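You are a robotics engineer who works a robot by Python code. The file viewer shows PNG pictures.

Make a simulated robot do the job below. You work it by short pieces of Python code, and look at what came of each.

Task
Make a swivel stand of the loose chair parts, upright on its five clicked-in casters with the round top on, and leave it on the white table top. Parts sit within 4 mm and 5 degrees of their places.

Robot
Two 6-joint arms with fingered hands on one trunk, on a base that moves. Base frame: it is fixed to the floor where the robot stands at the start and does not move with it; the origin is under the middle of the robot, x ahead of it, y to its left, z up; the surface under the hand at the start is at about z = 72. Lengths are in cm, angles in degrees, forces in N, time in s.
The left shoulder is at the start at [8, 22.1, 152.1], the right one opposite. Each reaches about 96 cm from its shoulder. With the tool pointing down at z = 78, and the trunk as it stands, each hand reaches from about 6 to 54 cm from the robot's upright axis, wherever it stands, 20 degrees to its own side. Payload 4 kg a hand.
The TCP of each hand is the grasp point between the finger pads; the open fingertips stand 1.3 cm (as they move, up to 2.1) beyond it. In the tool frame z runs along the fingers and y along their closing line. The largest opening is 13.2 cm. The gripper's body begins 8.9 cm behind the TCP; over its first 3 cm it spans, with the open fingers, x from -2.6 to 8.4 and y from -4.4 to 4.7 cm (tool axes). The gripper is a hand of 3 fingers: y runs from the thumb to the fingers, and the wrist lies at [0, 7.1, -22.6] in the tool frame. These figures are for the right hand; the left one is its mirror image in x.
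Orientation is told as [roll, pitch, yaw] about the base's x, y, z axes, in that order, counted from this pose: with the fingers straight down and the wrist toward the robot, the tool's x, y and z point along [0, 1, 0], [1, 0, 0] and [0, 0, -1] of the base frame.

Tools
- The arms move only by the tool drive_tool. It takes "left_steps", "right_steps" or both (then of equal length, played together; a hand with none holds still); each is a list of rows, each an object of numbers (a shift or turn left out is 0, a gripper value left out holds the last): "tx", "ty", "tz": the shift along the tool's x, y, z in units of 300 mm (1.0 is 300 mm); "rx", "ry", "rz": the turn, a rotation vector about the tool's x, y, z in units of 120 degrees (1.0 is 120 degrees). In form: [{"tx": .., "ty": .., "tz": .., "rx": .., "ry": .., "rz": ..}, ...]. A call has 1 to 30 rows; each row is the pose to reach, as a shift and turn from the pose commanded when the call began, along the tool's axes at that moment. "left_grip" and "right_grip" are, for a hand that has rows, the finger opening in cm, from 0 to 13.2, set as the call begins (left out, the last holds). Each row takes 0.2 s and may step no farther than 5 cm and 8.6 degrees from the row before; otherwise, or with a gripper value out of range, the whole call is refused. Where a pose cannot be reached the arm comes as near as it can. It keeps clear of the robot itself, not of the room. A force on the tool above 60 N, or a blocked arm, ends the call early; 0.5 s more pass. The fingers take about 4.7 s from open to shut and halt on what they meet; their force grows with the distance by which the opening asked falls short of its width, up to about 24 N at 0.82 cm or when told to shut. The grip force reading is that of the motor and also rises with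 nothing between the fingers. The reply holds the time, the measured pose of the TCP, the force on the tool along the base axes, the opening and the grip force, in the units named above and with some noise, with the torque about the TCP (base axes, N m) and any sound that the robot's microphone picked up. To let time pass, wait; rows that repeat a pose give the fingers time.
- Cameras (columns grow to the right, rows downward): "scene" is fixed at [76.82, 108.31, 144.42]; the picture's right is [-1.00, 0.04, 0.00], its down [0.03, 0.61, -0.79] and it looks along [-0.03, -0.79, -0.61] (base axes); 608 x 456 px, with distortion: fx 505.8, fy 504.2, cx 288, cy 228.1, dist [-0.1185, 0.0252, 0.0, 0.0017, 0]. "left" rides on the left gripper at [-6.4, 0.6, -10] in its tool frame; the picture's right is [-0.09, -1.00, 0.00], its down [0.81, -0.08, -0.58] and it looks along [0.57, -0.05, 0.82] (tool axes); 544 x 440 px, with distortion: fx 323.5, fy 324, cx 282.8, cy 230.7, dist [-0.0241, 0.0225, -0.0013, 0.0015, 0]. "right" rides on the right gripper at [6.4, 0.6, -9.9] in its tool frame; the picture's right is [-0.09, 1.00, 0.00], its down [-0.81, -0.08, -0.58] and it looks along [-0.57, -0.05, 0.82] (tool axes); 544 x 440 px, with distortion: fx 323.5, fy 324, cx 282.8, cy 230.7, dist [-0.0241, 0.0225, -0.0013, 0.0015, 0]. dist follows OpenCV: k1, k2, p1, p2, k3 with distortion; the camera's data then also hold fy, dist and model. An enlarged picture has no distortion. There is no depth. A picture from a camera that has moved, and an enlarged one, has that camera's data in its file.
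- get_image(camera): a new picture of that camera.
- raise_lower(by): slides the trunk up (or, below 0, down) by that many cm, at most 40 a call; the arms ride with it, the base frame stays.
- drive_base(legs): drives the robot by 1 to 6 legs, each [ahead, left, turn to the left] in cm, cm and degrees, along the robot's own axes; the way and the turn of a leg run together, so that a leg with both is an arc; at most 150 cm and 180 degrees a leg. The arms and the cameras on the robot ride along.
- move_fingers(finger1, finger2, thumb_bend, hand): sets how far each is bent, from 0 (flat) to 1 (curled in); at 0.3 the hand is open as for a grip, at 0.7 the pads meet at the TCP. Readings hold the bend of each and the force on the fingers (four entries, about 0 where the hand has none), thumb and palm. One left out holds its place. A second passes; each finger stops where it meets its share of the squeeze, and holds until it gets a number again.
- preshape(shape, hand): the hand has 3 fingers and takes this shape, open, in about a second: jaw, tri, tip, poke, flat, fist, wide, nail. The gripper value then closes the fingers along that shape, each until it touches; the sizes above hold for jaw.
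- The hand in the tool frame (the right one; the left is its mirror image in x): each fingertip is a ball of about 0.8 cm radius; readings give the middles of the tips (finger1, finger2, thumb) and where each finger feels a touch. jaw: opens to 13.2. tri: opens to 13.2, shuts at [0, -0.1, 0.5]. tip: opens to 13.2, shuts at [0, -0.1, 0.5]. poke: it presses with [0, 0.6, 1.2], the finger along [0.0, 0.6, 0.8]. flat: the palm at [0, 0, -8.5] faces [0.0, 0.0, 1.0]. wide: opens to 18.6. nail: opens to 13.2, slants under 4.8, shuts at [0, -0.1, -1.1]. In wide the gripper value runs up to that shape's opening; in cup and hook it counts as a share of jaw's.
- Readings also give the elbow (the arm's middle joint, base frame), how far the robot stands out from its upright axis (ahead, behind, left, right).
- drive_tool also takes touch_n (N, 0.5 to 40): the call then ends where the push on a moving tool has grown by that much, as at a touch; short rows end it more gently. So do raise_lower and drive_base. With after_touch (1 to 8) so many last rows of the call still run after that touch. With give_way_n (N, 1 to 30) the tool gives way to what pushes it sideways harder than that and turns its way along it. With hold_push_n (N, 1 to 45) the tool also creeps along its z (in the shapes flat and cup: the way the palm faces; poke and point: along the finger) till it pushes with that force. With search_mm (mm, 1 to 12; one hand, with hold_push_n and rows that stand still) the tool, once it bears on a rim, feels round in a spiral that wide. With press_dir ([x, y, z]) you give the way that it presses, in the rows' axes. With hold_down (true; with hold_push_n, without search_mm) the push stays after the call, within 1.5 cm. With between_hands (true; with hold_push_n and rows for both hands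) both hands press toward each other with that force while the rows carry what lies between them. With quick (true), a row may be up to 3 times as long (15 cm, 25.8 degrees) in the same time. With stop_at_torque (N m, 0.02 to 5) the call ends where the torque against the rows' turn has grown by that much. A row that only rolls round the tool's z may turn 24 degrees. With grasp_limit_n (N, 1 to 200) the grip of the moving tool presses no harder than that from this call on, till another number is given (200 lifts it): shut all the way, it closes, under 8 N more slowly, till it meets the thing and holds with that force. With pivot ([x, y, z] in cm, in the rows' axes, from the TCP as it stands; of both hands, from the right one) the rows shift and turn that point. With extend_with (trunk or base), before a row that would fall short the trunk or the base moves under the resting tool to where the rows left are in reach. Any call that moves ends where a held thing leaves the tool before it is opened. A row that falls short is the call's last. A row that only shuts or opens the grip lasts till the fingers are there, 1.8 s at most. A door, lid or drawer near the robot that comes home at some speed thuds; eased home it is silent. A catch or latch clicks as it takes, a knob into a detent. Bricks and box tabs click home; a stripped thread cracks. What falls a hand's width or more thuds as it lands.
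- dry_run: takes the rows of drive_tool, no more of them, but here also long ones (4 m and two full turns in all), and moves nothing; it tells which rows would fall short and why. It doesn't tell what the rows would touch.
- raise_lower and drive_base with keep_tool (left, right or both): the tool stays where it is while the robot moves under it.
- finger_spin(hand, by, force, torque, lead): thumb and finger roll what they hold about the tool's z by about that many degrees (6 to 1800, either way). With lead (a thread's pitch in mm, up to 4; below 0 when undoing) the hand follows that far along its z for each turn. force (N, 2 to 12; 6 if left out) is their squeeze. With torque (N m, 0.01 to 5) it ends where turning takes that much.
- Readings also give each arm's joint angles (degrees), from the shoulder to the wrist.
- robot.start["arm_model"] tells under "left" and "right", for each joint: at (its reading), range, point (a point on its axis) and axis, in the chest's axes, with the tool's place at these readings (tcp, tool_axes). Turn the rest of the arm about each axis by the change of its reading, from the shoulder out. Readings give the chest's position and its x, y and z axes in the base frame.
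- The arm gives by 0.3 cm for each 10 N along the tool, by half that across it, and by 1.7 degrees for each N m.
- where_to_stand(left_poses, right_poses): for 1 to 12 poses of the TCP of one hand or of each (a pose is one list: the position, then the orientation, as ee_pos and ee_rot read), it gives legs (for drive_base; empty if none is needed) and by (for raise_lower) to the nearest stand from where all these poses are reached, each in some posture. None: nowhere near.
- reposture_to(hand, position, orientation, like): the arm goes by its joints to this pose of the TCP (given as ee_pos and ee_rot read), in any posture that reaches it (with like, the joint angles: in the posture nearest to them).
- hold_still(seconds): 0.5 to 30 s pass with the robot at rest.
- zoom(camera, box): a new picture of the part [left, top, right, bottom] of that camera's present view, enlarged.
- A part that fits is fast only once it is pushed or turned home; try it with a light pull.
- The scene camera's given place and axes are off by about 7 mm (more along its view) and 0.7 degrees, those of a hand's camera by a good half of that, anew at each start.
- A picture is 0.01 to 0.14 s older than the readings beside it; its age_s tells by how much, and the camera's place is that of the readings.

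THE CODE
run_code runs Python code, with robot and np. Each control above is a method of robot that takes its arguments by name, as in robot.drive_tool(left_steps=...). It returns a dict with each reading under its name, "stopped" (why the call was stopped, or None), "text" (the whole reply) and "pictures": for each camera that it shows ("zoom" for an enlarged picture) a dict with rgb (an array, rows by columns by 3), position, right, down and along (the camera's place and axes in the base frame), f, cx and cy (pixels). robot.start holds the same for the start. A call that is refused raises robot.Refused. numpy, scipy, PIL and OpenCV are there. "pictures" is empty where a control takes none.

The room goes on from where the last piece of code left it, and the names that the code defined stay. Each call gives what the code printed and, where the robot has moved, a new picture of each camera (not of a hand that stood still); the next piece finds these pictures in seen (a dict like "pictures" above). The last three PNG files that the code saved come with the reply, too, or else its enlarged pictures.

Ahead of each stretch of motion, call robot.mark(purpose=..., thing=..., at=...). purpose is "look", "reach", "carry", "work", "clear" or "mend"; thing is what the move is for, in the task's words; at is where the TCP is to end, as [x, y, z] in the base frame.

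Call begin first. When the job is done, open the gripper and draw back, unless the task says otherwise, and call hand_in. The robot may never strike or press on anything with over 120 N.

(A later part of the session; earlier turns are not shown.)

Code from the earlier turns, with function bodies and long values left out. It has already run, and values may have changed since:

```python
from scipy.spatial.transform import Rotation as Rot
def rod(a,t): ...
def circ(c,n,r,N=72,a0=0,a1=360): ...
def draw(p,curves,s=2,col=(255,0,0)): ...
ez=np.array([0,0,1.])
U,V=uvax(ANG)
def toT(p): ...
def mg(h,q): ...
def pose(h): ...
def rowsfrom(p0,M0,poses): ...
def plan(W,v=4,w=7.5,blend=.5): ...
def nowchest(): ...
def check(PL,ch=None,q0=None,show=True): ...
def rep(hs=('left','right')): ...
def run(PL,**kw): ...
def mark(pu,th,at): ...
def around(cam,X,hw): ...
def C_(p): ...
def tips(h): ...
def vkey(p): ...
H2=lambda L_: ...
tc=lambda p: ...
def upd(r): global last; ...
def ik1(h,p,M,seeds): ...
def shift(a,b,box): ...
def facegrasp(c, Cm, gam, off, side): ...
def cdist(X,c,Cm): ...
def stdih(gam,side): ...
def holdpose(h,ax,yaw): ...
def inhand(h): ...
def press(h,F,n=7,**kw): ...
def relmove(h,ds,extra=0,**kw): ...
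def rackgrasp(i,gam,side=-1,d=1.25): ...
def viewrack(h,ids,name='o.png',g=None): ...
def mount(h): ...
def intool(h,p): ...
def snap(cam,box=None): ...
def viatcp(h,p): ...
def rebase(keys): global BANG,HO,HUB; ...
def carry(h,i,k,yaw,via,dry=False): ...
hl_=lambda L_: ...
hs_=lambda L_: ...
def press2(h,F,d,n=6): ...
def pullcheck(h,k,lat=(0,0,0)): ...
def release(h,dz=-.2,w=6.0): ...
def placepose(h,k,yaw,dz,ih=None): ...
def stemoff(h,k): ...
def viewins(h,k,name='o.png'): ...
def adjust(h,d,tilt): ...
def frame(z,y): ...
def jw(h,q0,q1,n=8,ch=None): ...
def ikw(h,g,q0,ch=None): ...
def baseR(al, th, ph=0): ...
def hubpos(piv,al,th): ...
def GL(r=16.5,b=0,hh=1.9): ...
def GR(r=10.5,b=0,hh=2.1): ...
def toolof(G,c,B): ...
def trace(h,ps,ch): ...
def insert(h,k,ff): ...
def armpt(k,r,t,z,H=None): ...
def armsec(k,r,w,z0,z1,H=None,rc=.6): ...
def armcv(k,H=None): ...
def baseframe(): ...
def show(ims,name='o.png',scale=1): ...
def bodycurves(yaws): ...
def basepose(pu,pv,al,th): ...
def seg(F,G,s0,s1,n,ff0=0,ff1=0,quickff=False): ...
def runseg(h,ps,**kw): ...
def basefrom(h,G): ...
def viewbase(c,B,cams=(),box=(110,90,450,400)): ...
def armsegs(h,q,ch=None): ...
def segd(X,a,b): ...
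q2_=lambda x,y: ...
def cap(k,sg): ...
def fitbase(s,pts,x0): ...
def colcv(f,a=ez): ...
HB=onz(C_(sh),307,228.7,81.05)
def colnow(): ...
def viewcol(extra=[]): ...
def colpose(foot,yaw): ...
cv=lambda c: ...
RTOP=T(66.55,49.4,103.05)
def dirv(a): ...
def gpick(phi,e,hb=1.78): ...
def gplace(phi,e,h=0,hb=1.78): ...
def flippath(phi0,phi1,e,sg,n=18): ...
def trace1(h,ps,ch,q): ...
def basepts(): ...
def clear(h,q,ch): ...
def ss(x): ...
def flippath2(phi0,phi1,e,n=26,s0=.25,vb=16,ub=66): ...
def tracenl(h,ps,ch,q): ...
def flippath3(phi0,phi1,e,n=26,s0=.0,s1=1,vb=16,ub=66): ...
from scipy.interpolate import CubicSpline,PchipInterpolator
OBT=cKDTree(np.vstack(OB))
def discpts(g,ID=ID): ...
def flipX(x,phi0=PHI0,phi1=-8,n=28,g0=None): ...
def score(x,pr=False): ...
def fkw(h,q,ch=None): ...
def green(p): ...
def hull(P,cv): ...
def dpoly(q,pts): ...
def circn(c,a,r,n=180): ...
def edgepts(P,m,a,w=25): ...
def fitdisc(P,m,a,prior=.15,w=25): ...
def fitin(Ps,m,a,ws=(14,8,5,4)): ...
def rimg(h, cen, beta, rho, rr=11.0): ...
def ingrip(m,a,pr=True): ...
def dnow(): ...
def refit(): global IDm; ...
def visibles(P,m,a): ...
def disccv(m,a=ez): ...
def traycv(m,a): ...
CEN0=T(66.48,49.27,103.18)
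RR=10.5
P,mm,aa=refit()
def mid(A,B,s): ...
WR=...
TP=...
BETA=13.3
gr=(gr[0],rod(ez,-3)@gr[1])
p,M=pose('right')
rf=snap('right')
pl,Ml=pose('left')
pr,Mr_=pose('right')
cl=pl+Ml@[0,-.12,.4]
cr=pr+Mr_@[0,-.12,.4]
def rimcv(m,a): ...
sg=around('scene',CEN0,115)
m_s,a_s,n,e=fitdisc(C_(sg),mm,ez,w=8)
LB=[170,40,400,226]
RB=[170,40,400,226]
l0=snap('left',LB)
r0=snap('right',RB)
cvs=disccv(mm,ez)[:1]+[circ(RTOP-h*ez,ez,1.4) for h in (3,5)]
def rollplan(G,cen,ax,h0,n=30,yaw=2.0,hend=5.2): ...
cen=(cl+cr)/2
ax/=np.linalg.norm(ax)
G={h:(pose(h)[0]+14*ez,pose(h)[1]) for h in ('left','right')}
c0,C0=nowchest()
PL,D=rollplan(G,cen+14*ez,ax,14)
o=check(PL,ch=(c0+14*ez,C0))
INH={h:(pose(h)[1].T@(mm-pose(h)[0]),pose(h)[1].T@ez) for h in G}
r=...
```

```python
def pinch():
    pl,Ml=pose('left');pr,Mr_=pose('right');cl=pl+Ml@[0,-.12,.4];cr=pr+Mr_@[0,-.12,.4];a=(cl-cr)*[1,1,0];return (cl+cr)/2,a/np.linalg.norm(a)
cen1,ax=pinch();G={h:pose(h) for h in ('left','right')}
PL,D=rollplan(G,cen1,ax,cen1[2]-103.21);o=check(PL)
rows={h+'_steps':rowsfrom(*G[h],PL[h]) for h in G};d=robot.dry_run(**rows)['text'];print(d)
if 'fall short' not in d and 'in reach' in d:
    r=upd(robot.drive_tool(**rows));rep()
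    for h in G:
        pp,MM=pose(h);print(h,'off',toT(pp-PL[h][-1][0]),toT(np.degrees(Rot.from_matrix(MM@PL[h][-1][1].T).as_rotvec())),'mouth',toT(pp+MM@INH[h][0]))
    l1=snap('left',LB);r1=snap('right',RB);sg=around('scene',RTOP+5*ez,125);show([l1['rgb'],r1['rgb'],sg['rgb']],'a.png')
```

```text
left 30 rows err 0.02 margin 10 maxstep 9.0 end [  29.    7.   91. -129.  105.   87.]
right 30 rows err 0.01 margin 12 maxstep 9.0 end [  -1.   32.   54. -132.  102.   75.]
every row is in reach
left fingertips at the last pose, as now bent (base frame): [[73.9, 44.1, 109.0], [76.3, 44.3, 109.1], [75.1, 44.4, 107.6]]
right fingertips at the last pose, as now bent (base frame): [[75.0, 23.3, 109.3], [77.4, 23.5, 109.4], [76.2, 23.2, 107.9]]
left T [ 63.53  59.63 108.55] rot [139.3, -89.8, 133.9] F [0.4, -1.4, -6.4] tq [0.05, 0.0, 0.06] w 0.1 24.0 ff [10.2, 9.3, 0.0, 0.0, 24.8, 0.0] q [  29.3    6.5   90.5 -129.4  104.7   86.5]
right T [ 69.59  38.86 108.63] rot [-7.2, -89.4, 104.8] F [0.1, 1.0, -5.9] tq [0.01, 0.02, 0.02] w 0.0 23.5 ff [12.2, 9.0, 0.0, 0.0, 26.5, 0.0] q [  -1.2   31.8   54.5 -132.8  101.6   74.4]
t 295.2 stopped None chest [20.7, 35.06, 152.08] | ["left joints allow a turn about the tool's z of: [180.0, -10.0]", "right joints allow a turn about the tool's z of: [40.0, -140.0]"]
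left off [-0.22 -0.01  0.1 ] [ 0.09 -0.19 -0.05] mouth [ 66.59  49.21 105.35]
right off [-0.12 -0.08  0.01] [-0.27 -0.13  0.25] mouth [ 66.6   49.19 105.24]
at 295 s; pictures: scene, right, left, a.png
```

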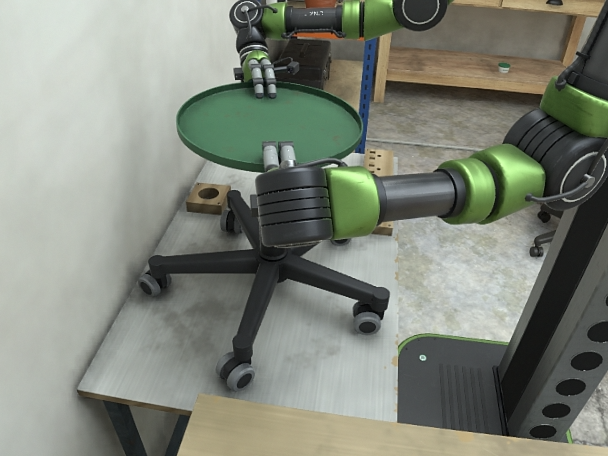

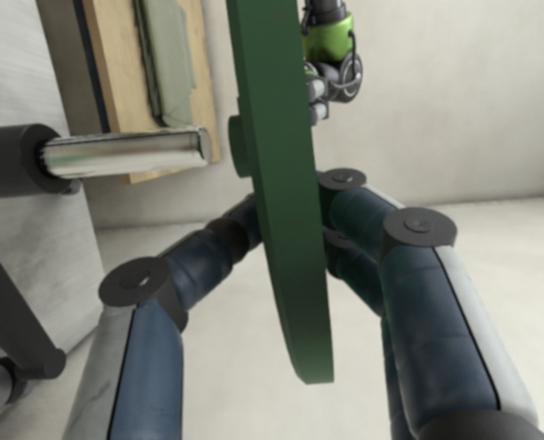

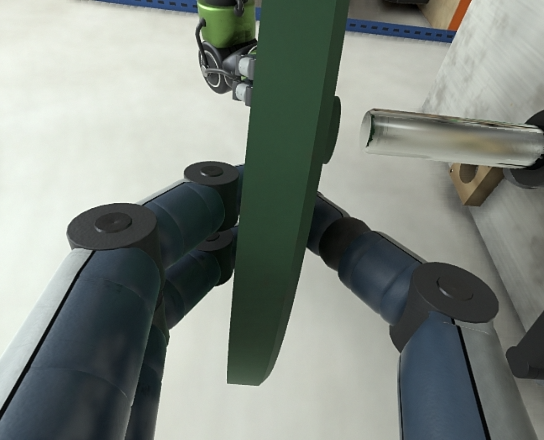

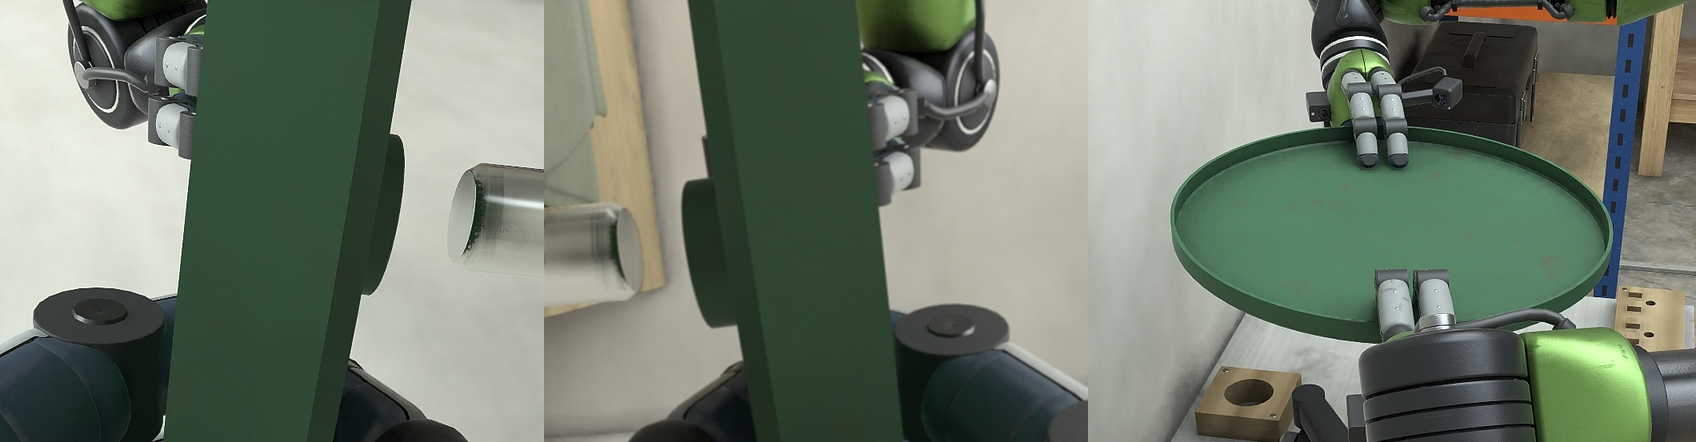

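```python
def geo(P,m,a):
    o=P['position'];v=o-m;v=v-a*(v@a);D=np.linalg.norm(v);v=v/D;w=np.cross(a,v)
    arc=lambda h,r,t0,t1,n:np.array([m+h*a+r*(np.cos(t)*v+np.sin(t)*w) for t in np.radians(np.linspace(t0,t1,n))])
    side=lambda s,r,h0,h1,n:np.array([m+h*a+r*(r/D*v+s*np.sqrt(1-(r/D)**2)*w) for h in np.linspace(h0,h1,n)])
    return arc,side
def vis_tray(P,m,a):
    arc,side=geo(P,m,a)
    return [side(1,2.1,-.5,-.15,12),side(-1,2.1,-.4,-.15,12),arc(0,2.0,-50,50,12),arc(-4.4,15,-10,10,20),arc(-3,14.8,-10,10,20)]
def vis_rod(P,m,a):
    arc,side=geo(P,m,a);return [side(1,1.4,-6,-.5,24),side(-1,1.4,-6,-.5,24),arc(0,1.2,140,220,10)]
def fitv(vis,Ps,m,a,ws):
    global visibles
    old=visibles;visibles=vis
    try:return fitin(Ps,m,a,ws)
    finally:visibles=old
LB2=[230,20,500,238];RB2=[70,30,340,248]
def measure(m,a,ws=(20,10,5,4)):
    Ps=[viatcp('left',snap('left',LB2)),viatcp('right',snap('right',RB2))];sg=around('scene',RTOP+4*ez,125)
    m,a,n,e=fitv(vis_tray,Ps,m,a,ws);print('mouth',toT(m),'up tilt',np.degrees(toT(-a)[:2]).round(2),n,e)
    rt,ra,n,e=fitv(vis_rod,Ps,RTOP,ez,(8,4,3));print('rod',toT(rt),np.degrees(toT(ra)[:2]).round(2),n,e)
    ms,as_,n,e=fitdisc(C_(sg),m,a,w=8);print('scene',toT(ms),np.degrees(toT(-as_)[:2]).round(2),n,e)
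    show([draw(P,vis_tray(P,m,a)+vis_rod(P,rt,ra),s=1) for P in Ps]+[draw(C_(sg),rimcv(m,a)[::2],s=1)],'a.png')
    return m,a,rt,ms,as_
cen2,ax=pinch();a0=rod(ax,3)@(-ez);m0=cen2+3.15*a0-.1*V
print(toT(m0),np.degrees(toT(-a0)[:2]))
ms,as_,n,e=fitdisc(C_(sg),cen2-3.15*ez,-ez,w=20);print('scene',toT(ms),np.degrees(toT(-as_)[:2]).round(2),n,e)
m,a,rt,ms,as_=measure(cen2+3.15*as_-.1*V,as_)
```

```text
[ 66.39  49.1  105.32] [2.88 0.84]
scene [ 67.08  48.58 104.88] [-2.99  0.05] 128 0.3109702477087284
mouth [ 66.73  49.04 105.25] up tilt [-2.73 -0.06] 81 0.34643319511960197
rod [ 66.47  49.05 103.15] [ 0.28 -0.84] 68 0.16769783122837598
scene [ 67.04  48.67 104.9 ] [-3.16  0.11] 122 0.23516101025778782
at 295 s; pictures: a.png
```

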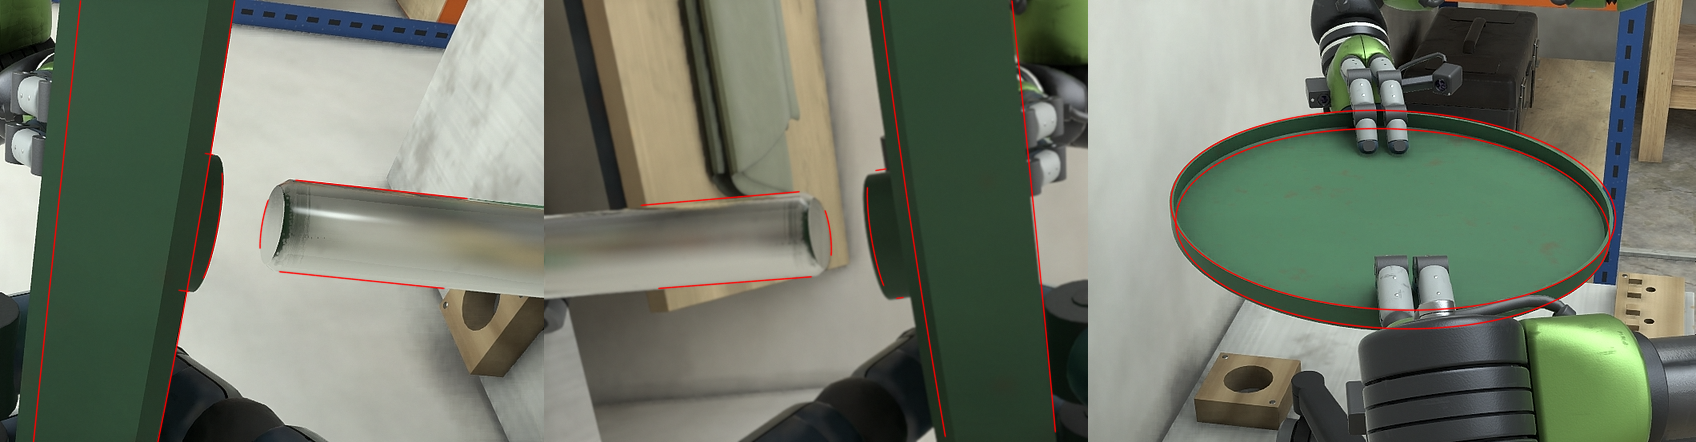

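```python
def both(piv,rv,d,ks,**kw):
    G={h:pose(h) for h in ('left','right')};PL={h:[] for h in G}
    for k in ks:
        R_=Rot.from_rotvec(np.array(rv)*k).as_matrix()
        for h in G:PL[h].append((piv+R_@(G[h][0]-piv)+k*np.array(d),R_@G[h][1]))
    return run(PL,**kw)
rv=np.cross(-a,ez)*1.03;d=rt+.45*ez-m
mark('carry','round top',pose('right')[0]-5*ez)
r=both(m,rv,d,(.2,.5,.8,1))
m,a,rt,ms,as_=measure(m+d,-ez,ws=(10,5,4))
```

```text
left T [ 63.59  59.79 106.99] rot [-81.4, -87.2, -5.4] F [-0.1, -2.3, -5.2] tq [-0.01, -0.03, -0.01] w 0.06 23.8 ff [10.2, 9.6, 0.0, 0.0, 25.1, 0.1] q [  29.2    7.    87.9 -130.5  105.    86.9]
right T [ 69.44  38.8  106.93] rot [96.1, -87.6, 1.6] F [0.1, 2.0, -5.3] tq [-0.01, 0.01, 0.01] w 0.0 23.9 ff [12.5, 8.5, 0.0, 0.0, 26.5, 0.1] q [  -1.2   33.5   48.2 -133.1  100.3   72.9]
t 296.7 stopped None chest [20.72, 35.07, 152.08] | ["left joints allow a turn about the tool's z of: [180.0, -10.0]", "right joints allow a turn about the tool's z of: [30.0, -130.0]"]
mouth [ 66.44  49.06 103.53] up tilt [0.   0.03] 81 0.27963517235137425
rod [ 66.32  49.7  102.88] [-3.63  6.19] 71 0.3711954148389879
scene [ 66.74  48.85 103.39] [-0.42  0.25] 120 0.21183424456354
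at 297 s; pictures: scene, right, left, a.png
```

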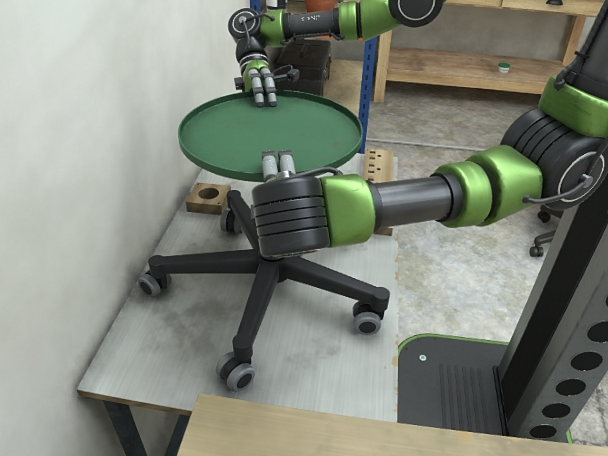

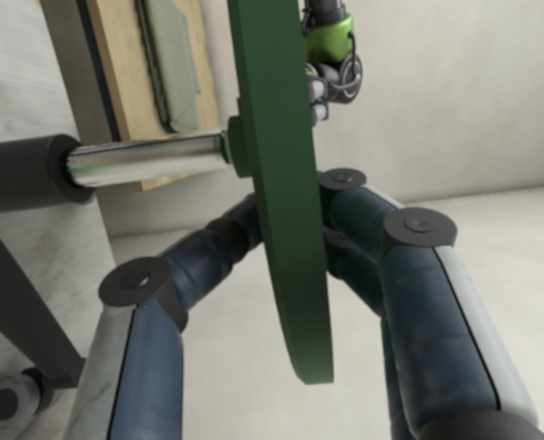

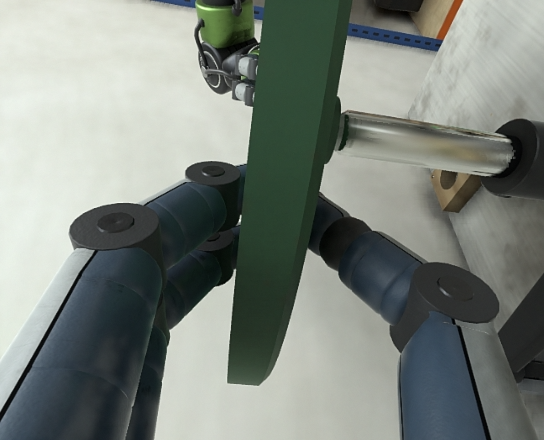

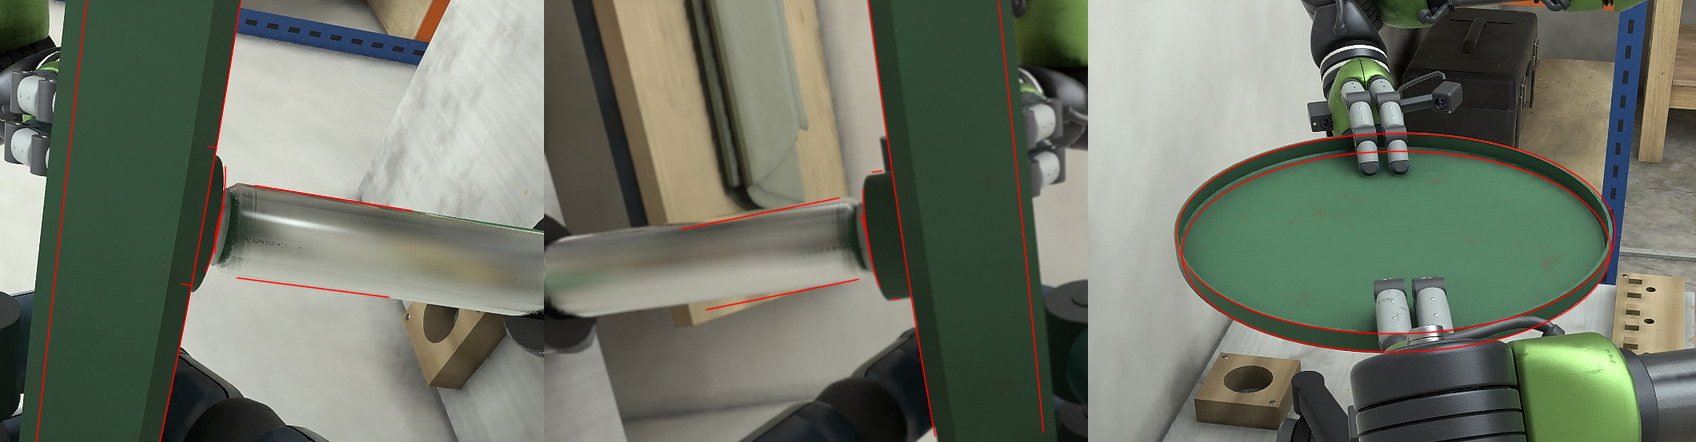

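```python
G={h:pose(h) for h in ('left','right')}
zs=[.2,.45,.7,1.0,1.4,1.85,2.3,2.7,3.05,3.35,3.6,3.8,4.0]
r=run({h:[(G[h][0]+.06*U-z*ez,G[h][1]) for z in zs] for h in G},touch_n=4.5)
print([round(G[h][0][2]-pose(h)[0][2],2) for h in G],toT(pinch()[0]))
l1=snap('left',LB2);r1=snap('right',RB2);show([l1['rgb'],r1['rgb']],'a.png')
```

```text
left T [ 63.6   59.87 103.58] rot [-81.6, -87.2, -5.2] F [-0.6, 1.3, -1.2] tq [0.03, 0.0, -0.03] w 0.12 24.0 ff [12.0, 10.3, 0.0, 0.1, 24.1, 0.0] q [  29.2    7.6   81.4 -131.6  101.2   82.4]
right T [ 69.68  38.92 103.49] rot [96.2, -87.5, 1.5] F [-0.5, 0.8, -3.1] tq [0.0, 0.05, 0.0] w 0.0 24.1 ff [12.8, 8.7, 0.0, 0.1, 25.1, 0.0] q [  -1.3   37.4   35.  -133.9   93.9   66.2]
t 299.8 stopped stopped in row 13 (left hand): the force on the tool changed by as much as was asked; the commanded pose now lies on the row's line, as far along as the tool got chest [20.64, 35.14, 152.03] | ["left joints allow a turn about the tool's z of: [170.0, -20.0]", "right joints allow a turn about the tool's z of: [10.0, -110.0]", "stopped in row 13 (left hand): the force on the tool changed by as much as was asked; the commanded pose now lies on the row's line, as far along as the tool got"]
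[np.float64(3.41), np.float64(3.44)] [ 66.62  49.39 103.41]
at 300 s; pictures: scene, right, left, a.png
```

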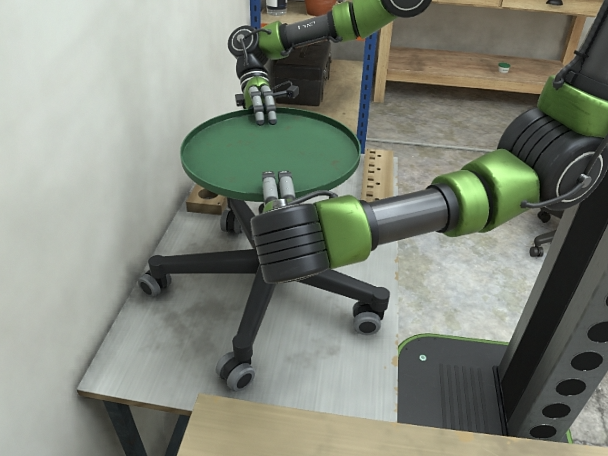

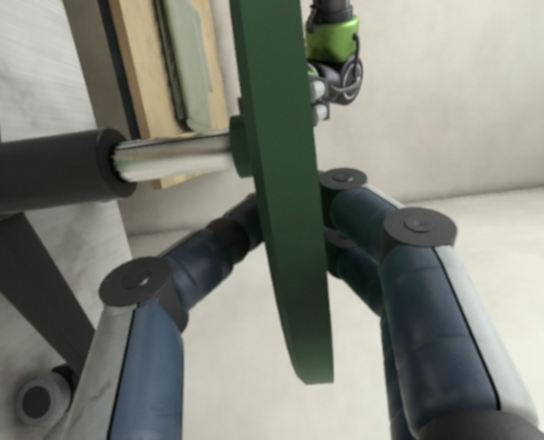

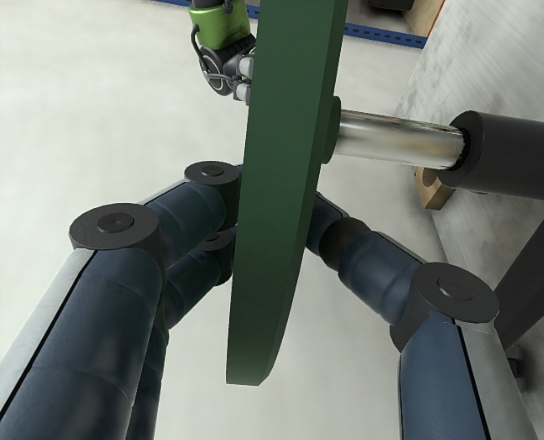

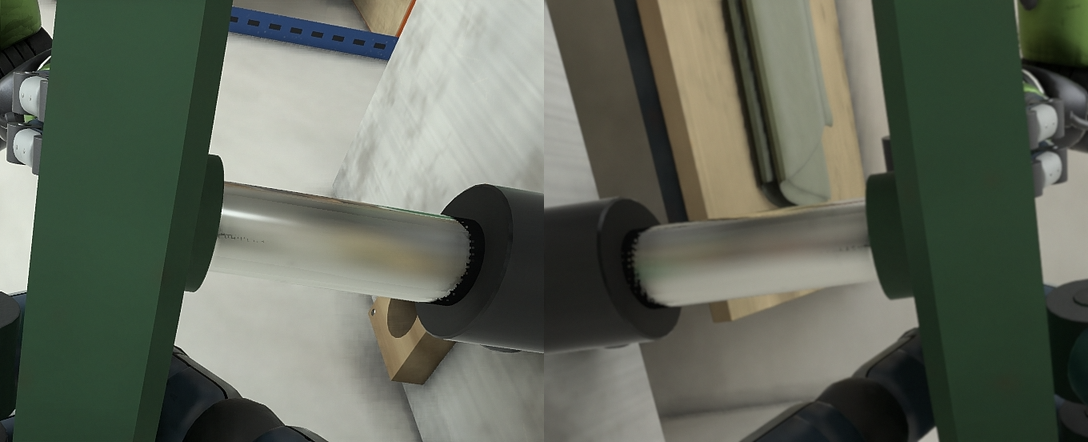

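```python
mark('work','round top',pose('right')[0]-.2*ez)
r=both(pinch()[0],[0,0,0],-1.15*ez-.25*U,(.2,.45,.7,.9,1,1,1))
print(toT(pinch()[0]),r.get('left_mean force'),r.get('right_mean force'))
l2=snap('left',LB2);r2=snap('right',RB2);show([l2['rgb'],r2['rgb']],'a.png')
print('socket',shift(l1,l2,[195,145,235,200]),'tube',shift(l1,l2,[430,175,530,260]))
```

```text
left T [ 63.39  59.94 103.11] rot [-91.7, -87.6, 4.9] F [2.4, 0.8, 18.2] tq [-0.09, -0.03, 0.05] w 0.08 24.0 ff [16.9, 15.7, 0.0, 0.0, 15.1, 0.0] q [  29.3    7.9   79.7 -131.3  100.2   81.1]
right T [ 69.34  38.9  103.16] rot [109.1, -87.8, -11.5] F [2.3, 1.1, 17.2] tq [0.12, 0.08, -0.02] w 0.0 24.1 ff [19.3, 14.2, 0.0, 0.1, 16.1, 0.0] q [  -1.2   39.1   30.4 -133.5   92.    63.9]
t 301.4 stopped None chest [20.12, 35.1, 152.13] | ["left joints allow a turn about the tool's z of: [170.0, -20.0]", "right joints allow a turn about the tool's z of: [0.0, -100.0]"]
[ 66.35  49.42 103.02] [1.56, 0.57, 17.82] [2.1, 0.99, 17.01]
socket (-10, 0, 0.98) tube (-8, 0, 0.99)
at 301 s; pictures: scene, right, left, a.png
```

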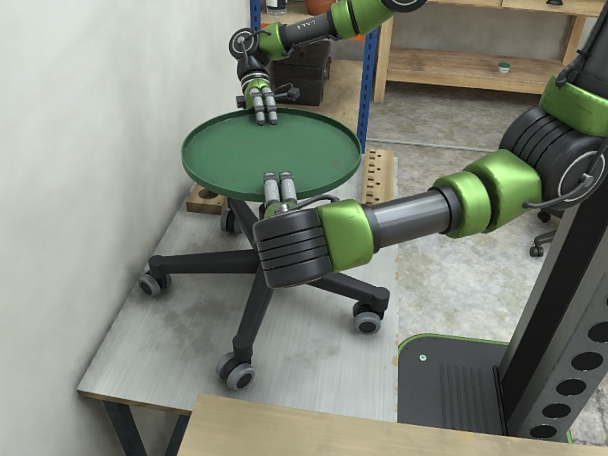

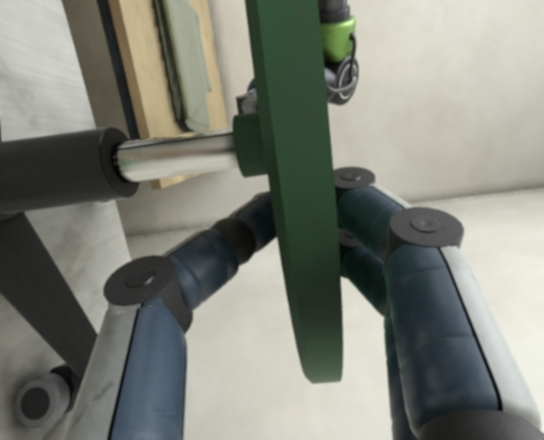

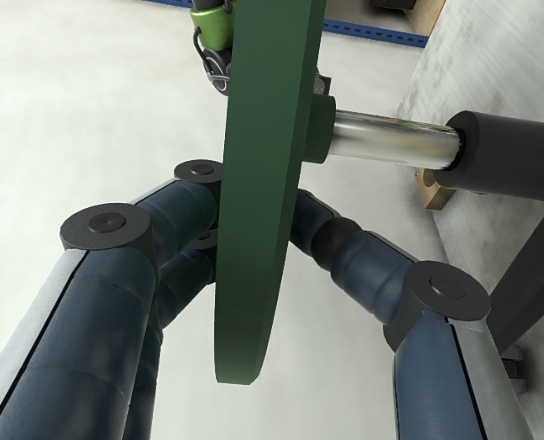

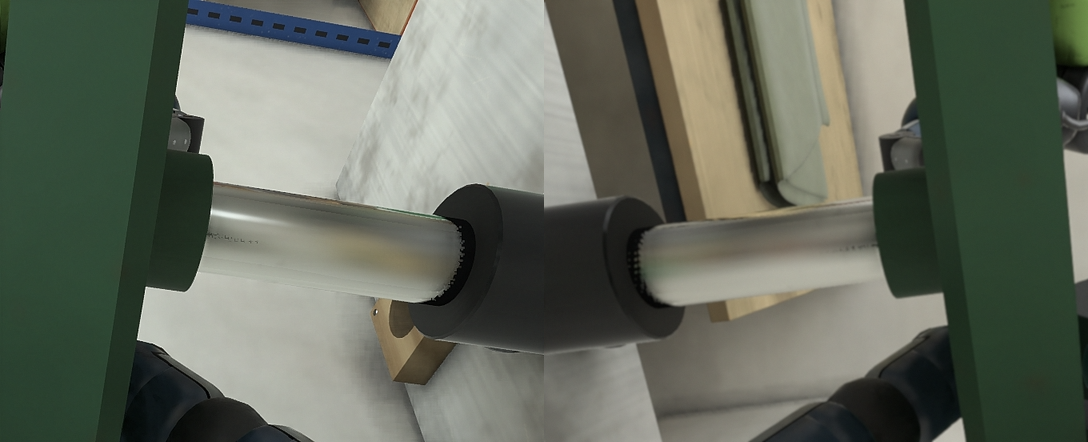

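```python
r=both(pinch()[0],[0,0,0],1.62*ez+.25*U,(.25,.55,.8,.95,1,1,1))
print(toT(pinch()[0]),r.get('left_mean force'),r.get('right_mean force'))
l3=snap('left',LB2);r3=snap('right',RB2);show([l3['rgb'],r3['rgb']],'a.png')
print('socket',shift(l1,l3,[195,145,235,200]),'tube',shift(l1,l3,[430,175,530,260]))
```

```text
left T [ 63.56  59.93 104.06] rot [-83.2, -87.1, -3.7] F [-1.8, 2.0, -5.5] tq [0.01, 0.0, -0.02] w 0.22 24.0 ff [11.0, 9.6, 0.0, 0.0, 25.6, 0.0] q [  29.2    7.5   82.3 -131.4  101.7   82.9]
right T [ 69.44  38.83 103.96] rot [99.5, -87.6, -1.9] F [0.0, -1.9, -5.8] tq [-0.03, 0.0, 0.0] w 0.0 24.0 ff [12.6, 8.7, 0.1, 0.1, 26.9, 0.0] q [  -1.2   36.5   37.4 -133.7   95.1   67.3]
t 303.6 stopped None chest [20.66, 35.05, 152.05] | ["left joints allow a turn about the tool's z of: [170.0, -20.0]", "right joints allow a turn about the tool's z of: [10.0, -110.0]"]
[ 66.48  49.37 103.89] [-0.66, 2.15, -5.09] [0.11, -1.47, -5.67]
socket (-2, -1, 0.92) tube (14, 1, 0.99)
at 304 s; pictures: scene, right, left, a.png
```

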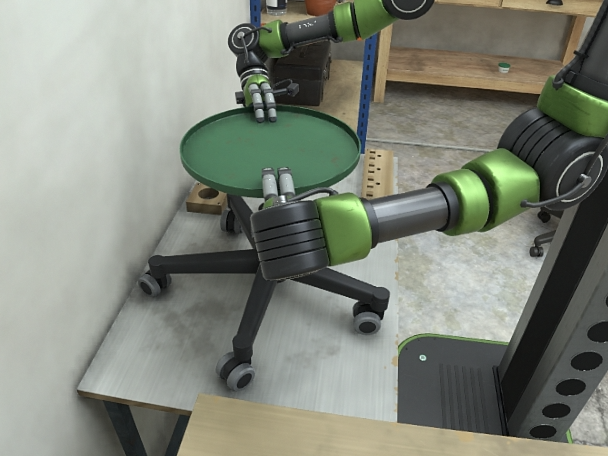

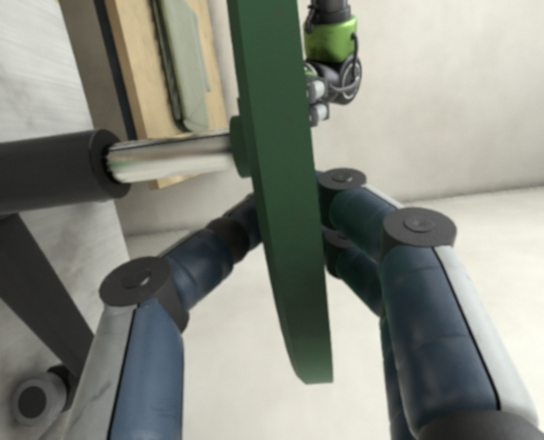

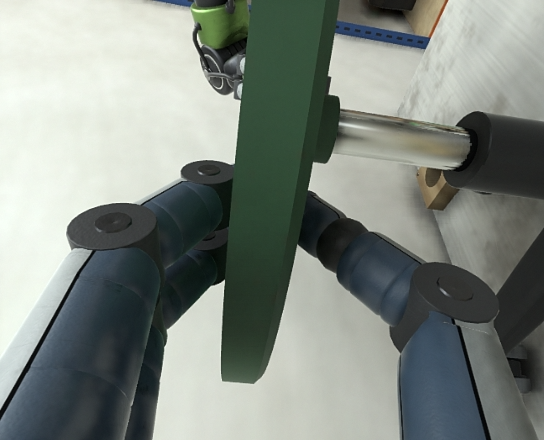

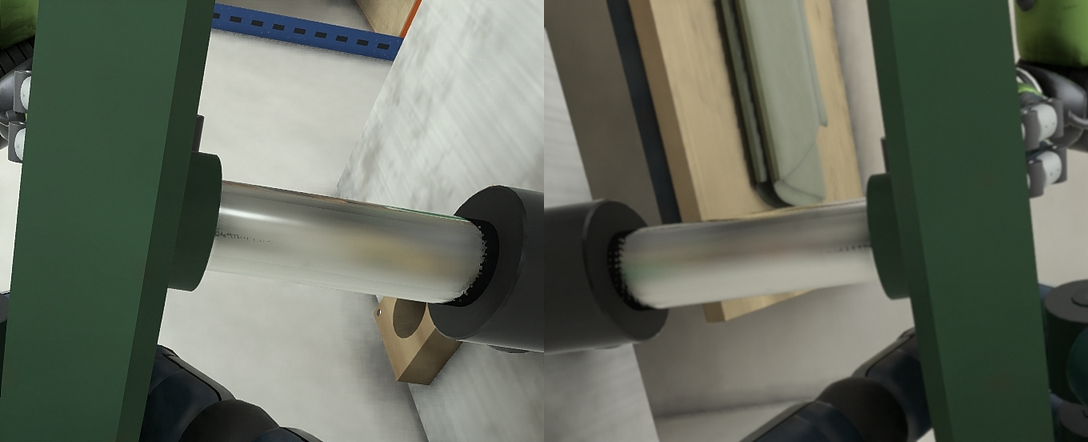

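```python
r=both(pinch()[0],[0,0,0],-.92*ez-.03*U,(.3,.65,.9,1,1))
l4=snap('left',LB2);print('socket',shift(l1,l4,[195,145,235,200]),'tube',shift(l1,l4,[430,175,530,260]))
W={}
for h,s in (('left',1),('right',-1)):
    p,M=pose(h);M1=rod(ez,s*14)@M;M2=rod(ez,s*32)@M
    a_=p-8.5*(rod(ez,s*20)@M)[:,2];W[h]=[(a_,M1),(a_-12*(rod(ez,s*55)@M)[:,2]-2*ez,M2)]
mark('clear','round top',W['right'][-1][0])
r=both(pinch()[0],[0,0,0],0*ez,[0]*10,left_grip=6.0,right_grip=6.0)
if min(r['left_gripper_width'],r['right_gripper_width'])>4.5:
    PL=plan(W,v=3,w=6,blend=.4);o=check(PL)
    d=robot.dry_run(**{h+'_steps':rowsfrom(*pose(h),PL[h]) for h in PL})['text'];print(d)
    if 'fall short' not in d:r=run(PL)
```

```text
left T [ 63.51  59.85 103.38] rot [-85.8, -87.3, -1.0] F [-0.6, 2.3, 4.0] tq [-0.11, -0.01, -0.01] w 0.18 24.1 ff [12.9, 11.4, 0.0, 0.0, 20.4, 0.0] q [  29.3    7.7   80.5 -131.5  100.8   81.7]
right T [ 69.39  39.01 103.3 ] rot [103.4, -87.5, -5.7] F [-0.6, 0.1, 3.8] tq [0.01, 0.06, 0.03] w 0.0 24.1 ff [15.6, 10.7, 0.0, 0.1, 22.4, 0.1] q [  -1.2   37.9   33.6 -133.7   93.3   65.5]
t 304.9 stopped None chest [20.42, 35.05, 152.01] | ["left joints allow a turn about the tool's z of: [170.0, -20.0]", "right joints allow a turn about the tool's z of: [10.0, -110.0]"]
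socket (-6, 0, 0.94) tube (-5, 0, 0.99)
left T [ 63.5   59.96 103.45] rot [-86.2, -87.2, -0.6] F [0.2, -0.4, -0.5] tq [0.01, -0.01, 0.01] w 5.93 0.1 ff [0.1, 0.1, 0.0, 0.1, 0.1, 0.1] q [  29.4    7.7   80.9 -131.4  101.1   81.9]
right T [ 69.4   39.07 103.31] rot [100.8, -87.6, -3.2] F [0.0, -0.5, 0.0] tq [0.0, 0.02, 0.0] w 6.01 0.0 ff [0.1, 0.0, 0.0, 0.0, 0.0, 0.1] q [  -1.3   37.5   34.5 -133.7   93.6   65.9]
t 309.5 stopped None chest [20.44, 35.01, 151.99] | ["left joints allow a turn about the tool's z of: [170.0, -20.0]", "right joints allow a turn about the tool's z of: [10.0, -110.0]"]
left 9 rows err 0.02 margin 11 maxstep 6.0 end [  68.  -15.  102. -133.  104.   76.]
right 9 rows err 0.0 margin 16 maxstep 7.0 end [  25.    7.   78. -131.   99.   79.]
every row is in reach
left fingertips at the last pose, as now bent (base frame): [[60.9, 57.7, 104.8], [62.9, 59.1, 104.8], [61.5, 58.3, 97.2]]
right fingertips at the last pose, as now bent (base frame): [[64.8, 7.3, 104.7], [67.0, 6.3, 104.6], [65.6, 6.9, 97.0]]
left T [ 47.33  70.6  100.99] rot [-80.6, -87.4, 25.7] F [0.3, 0.1, 0.2] tq [-0.03, 0.0, -0.03] w 5.93 0.0 ff [0.1, 0.0, 0.1, 0.0, 0.1, 0.1] q [  67.4  -15.4  100.7 -133.4  103.2   75.2]
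right T [ 62.67  20.47 100.87] rot [102.7, -87.2, -37.1] F [0.2, -0.7, 0.3] tq [-0.03, 0.02, -0.04] w 6.02 0.1 ff [0.0, 0.0, 0.0, 0.0, 0.1, 0.0] q [  25.6    7.5   76.1 -131.3   98.    78.1]
t 312.7 stopped None chest [20.39, 35.08, 152.07] | ["left joints allow a turn about the tool's z of: [160.0, -20.0]", "right joints allow a turn about the tool's z of: [30.0, -170.0]"]
at 313 s; pictures: scene, right, left, 558_zoom.png
```

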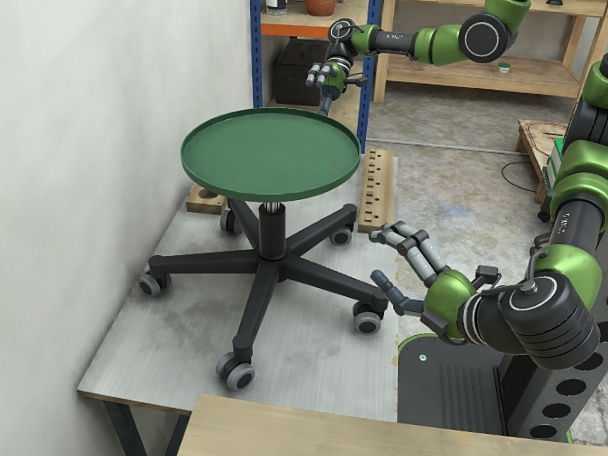

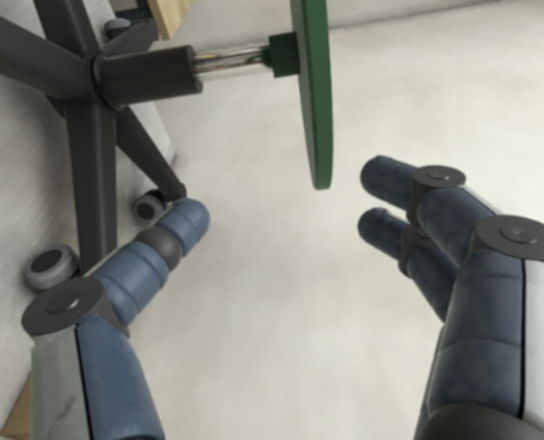

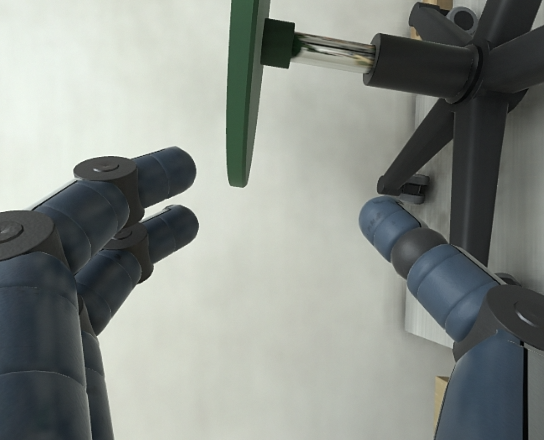

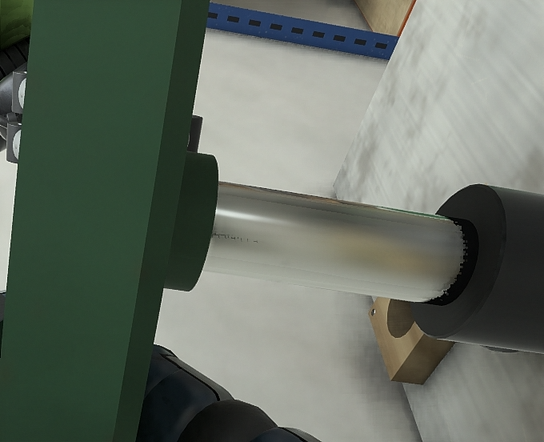

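```python
mF=RTOP-3.0*ez
sg=around('scene',RTOP,115);ms,as_,n,e=fitdisc(C_(sg),mF,-ez,w=8);print('scene',toT(ms),np.degrees(toT(-as_)[:2]).round(2),n,e)
lz=snap('left',[215,0,515,243]);rz=snap('right',[50,0,350,243])
cv=[circ(mF,ez,2.1),circ(mF+4.4*ez,ez,15),circ(RTOP-11.5*ez,ez,2.5)]
s6=around('scene',HB+1*ez,40)
show([draw(viatcp('left',lz),cv,s=1),draw(viatcp('right',rz),cv,s=1),s6['rgb']],'a.png')
Z5=[around('scene',HB*[1,1,0]+22.4*dirv(a)+76*ez,42)['rgb'] for a in (90,162,234,306,18)]
show(Z5[:3],'b.png');show(Z5[3:]+[draw(C_(sg),cv[1:2],s=1)],'c.png')
```

```text
scene [66.7  48.96 99.9 ] [-0.32  0.07] 151 0.2937483723017078
at 313 s; pictures: a.png, b.png, c.png
```

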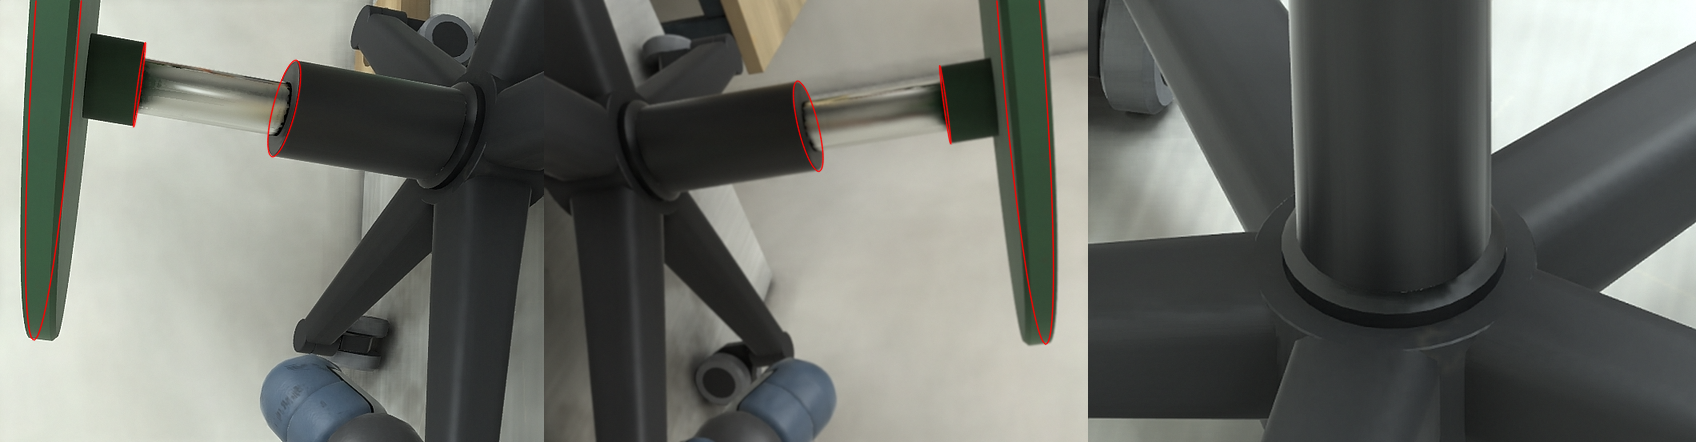

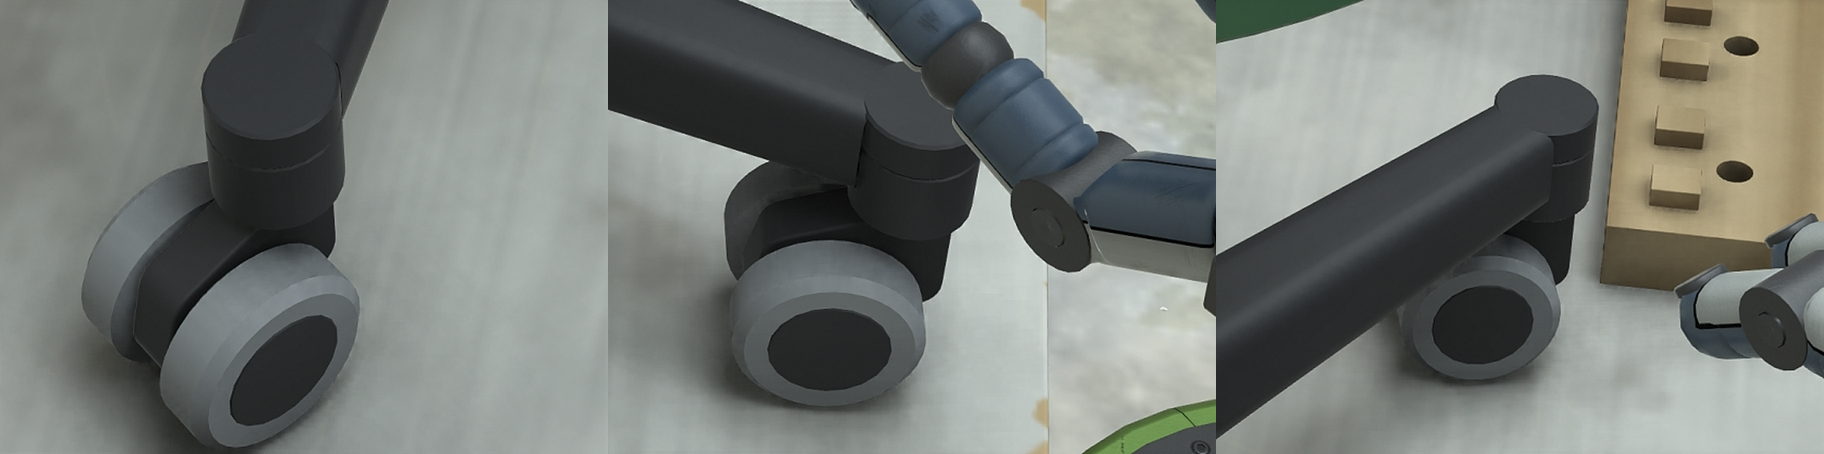

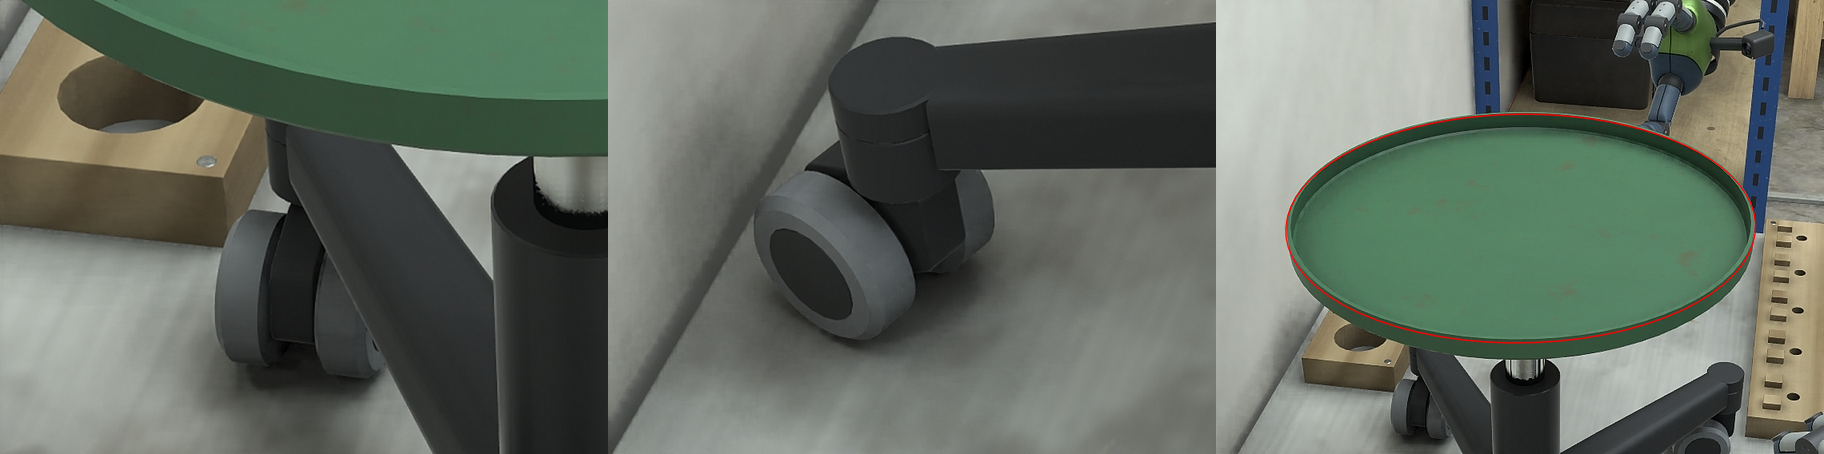

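Request:
hand_in()

```text
Handed in.
```

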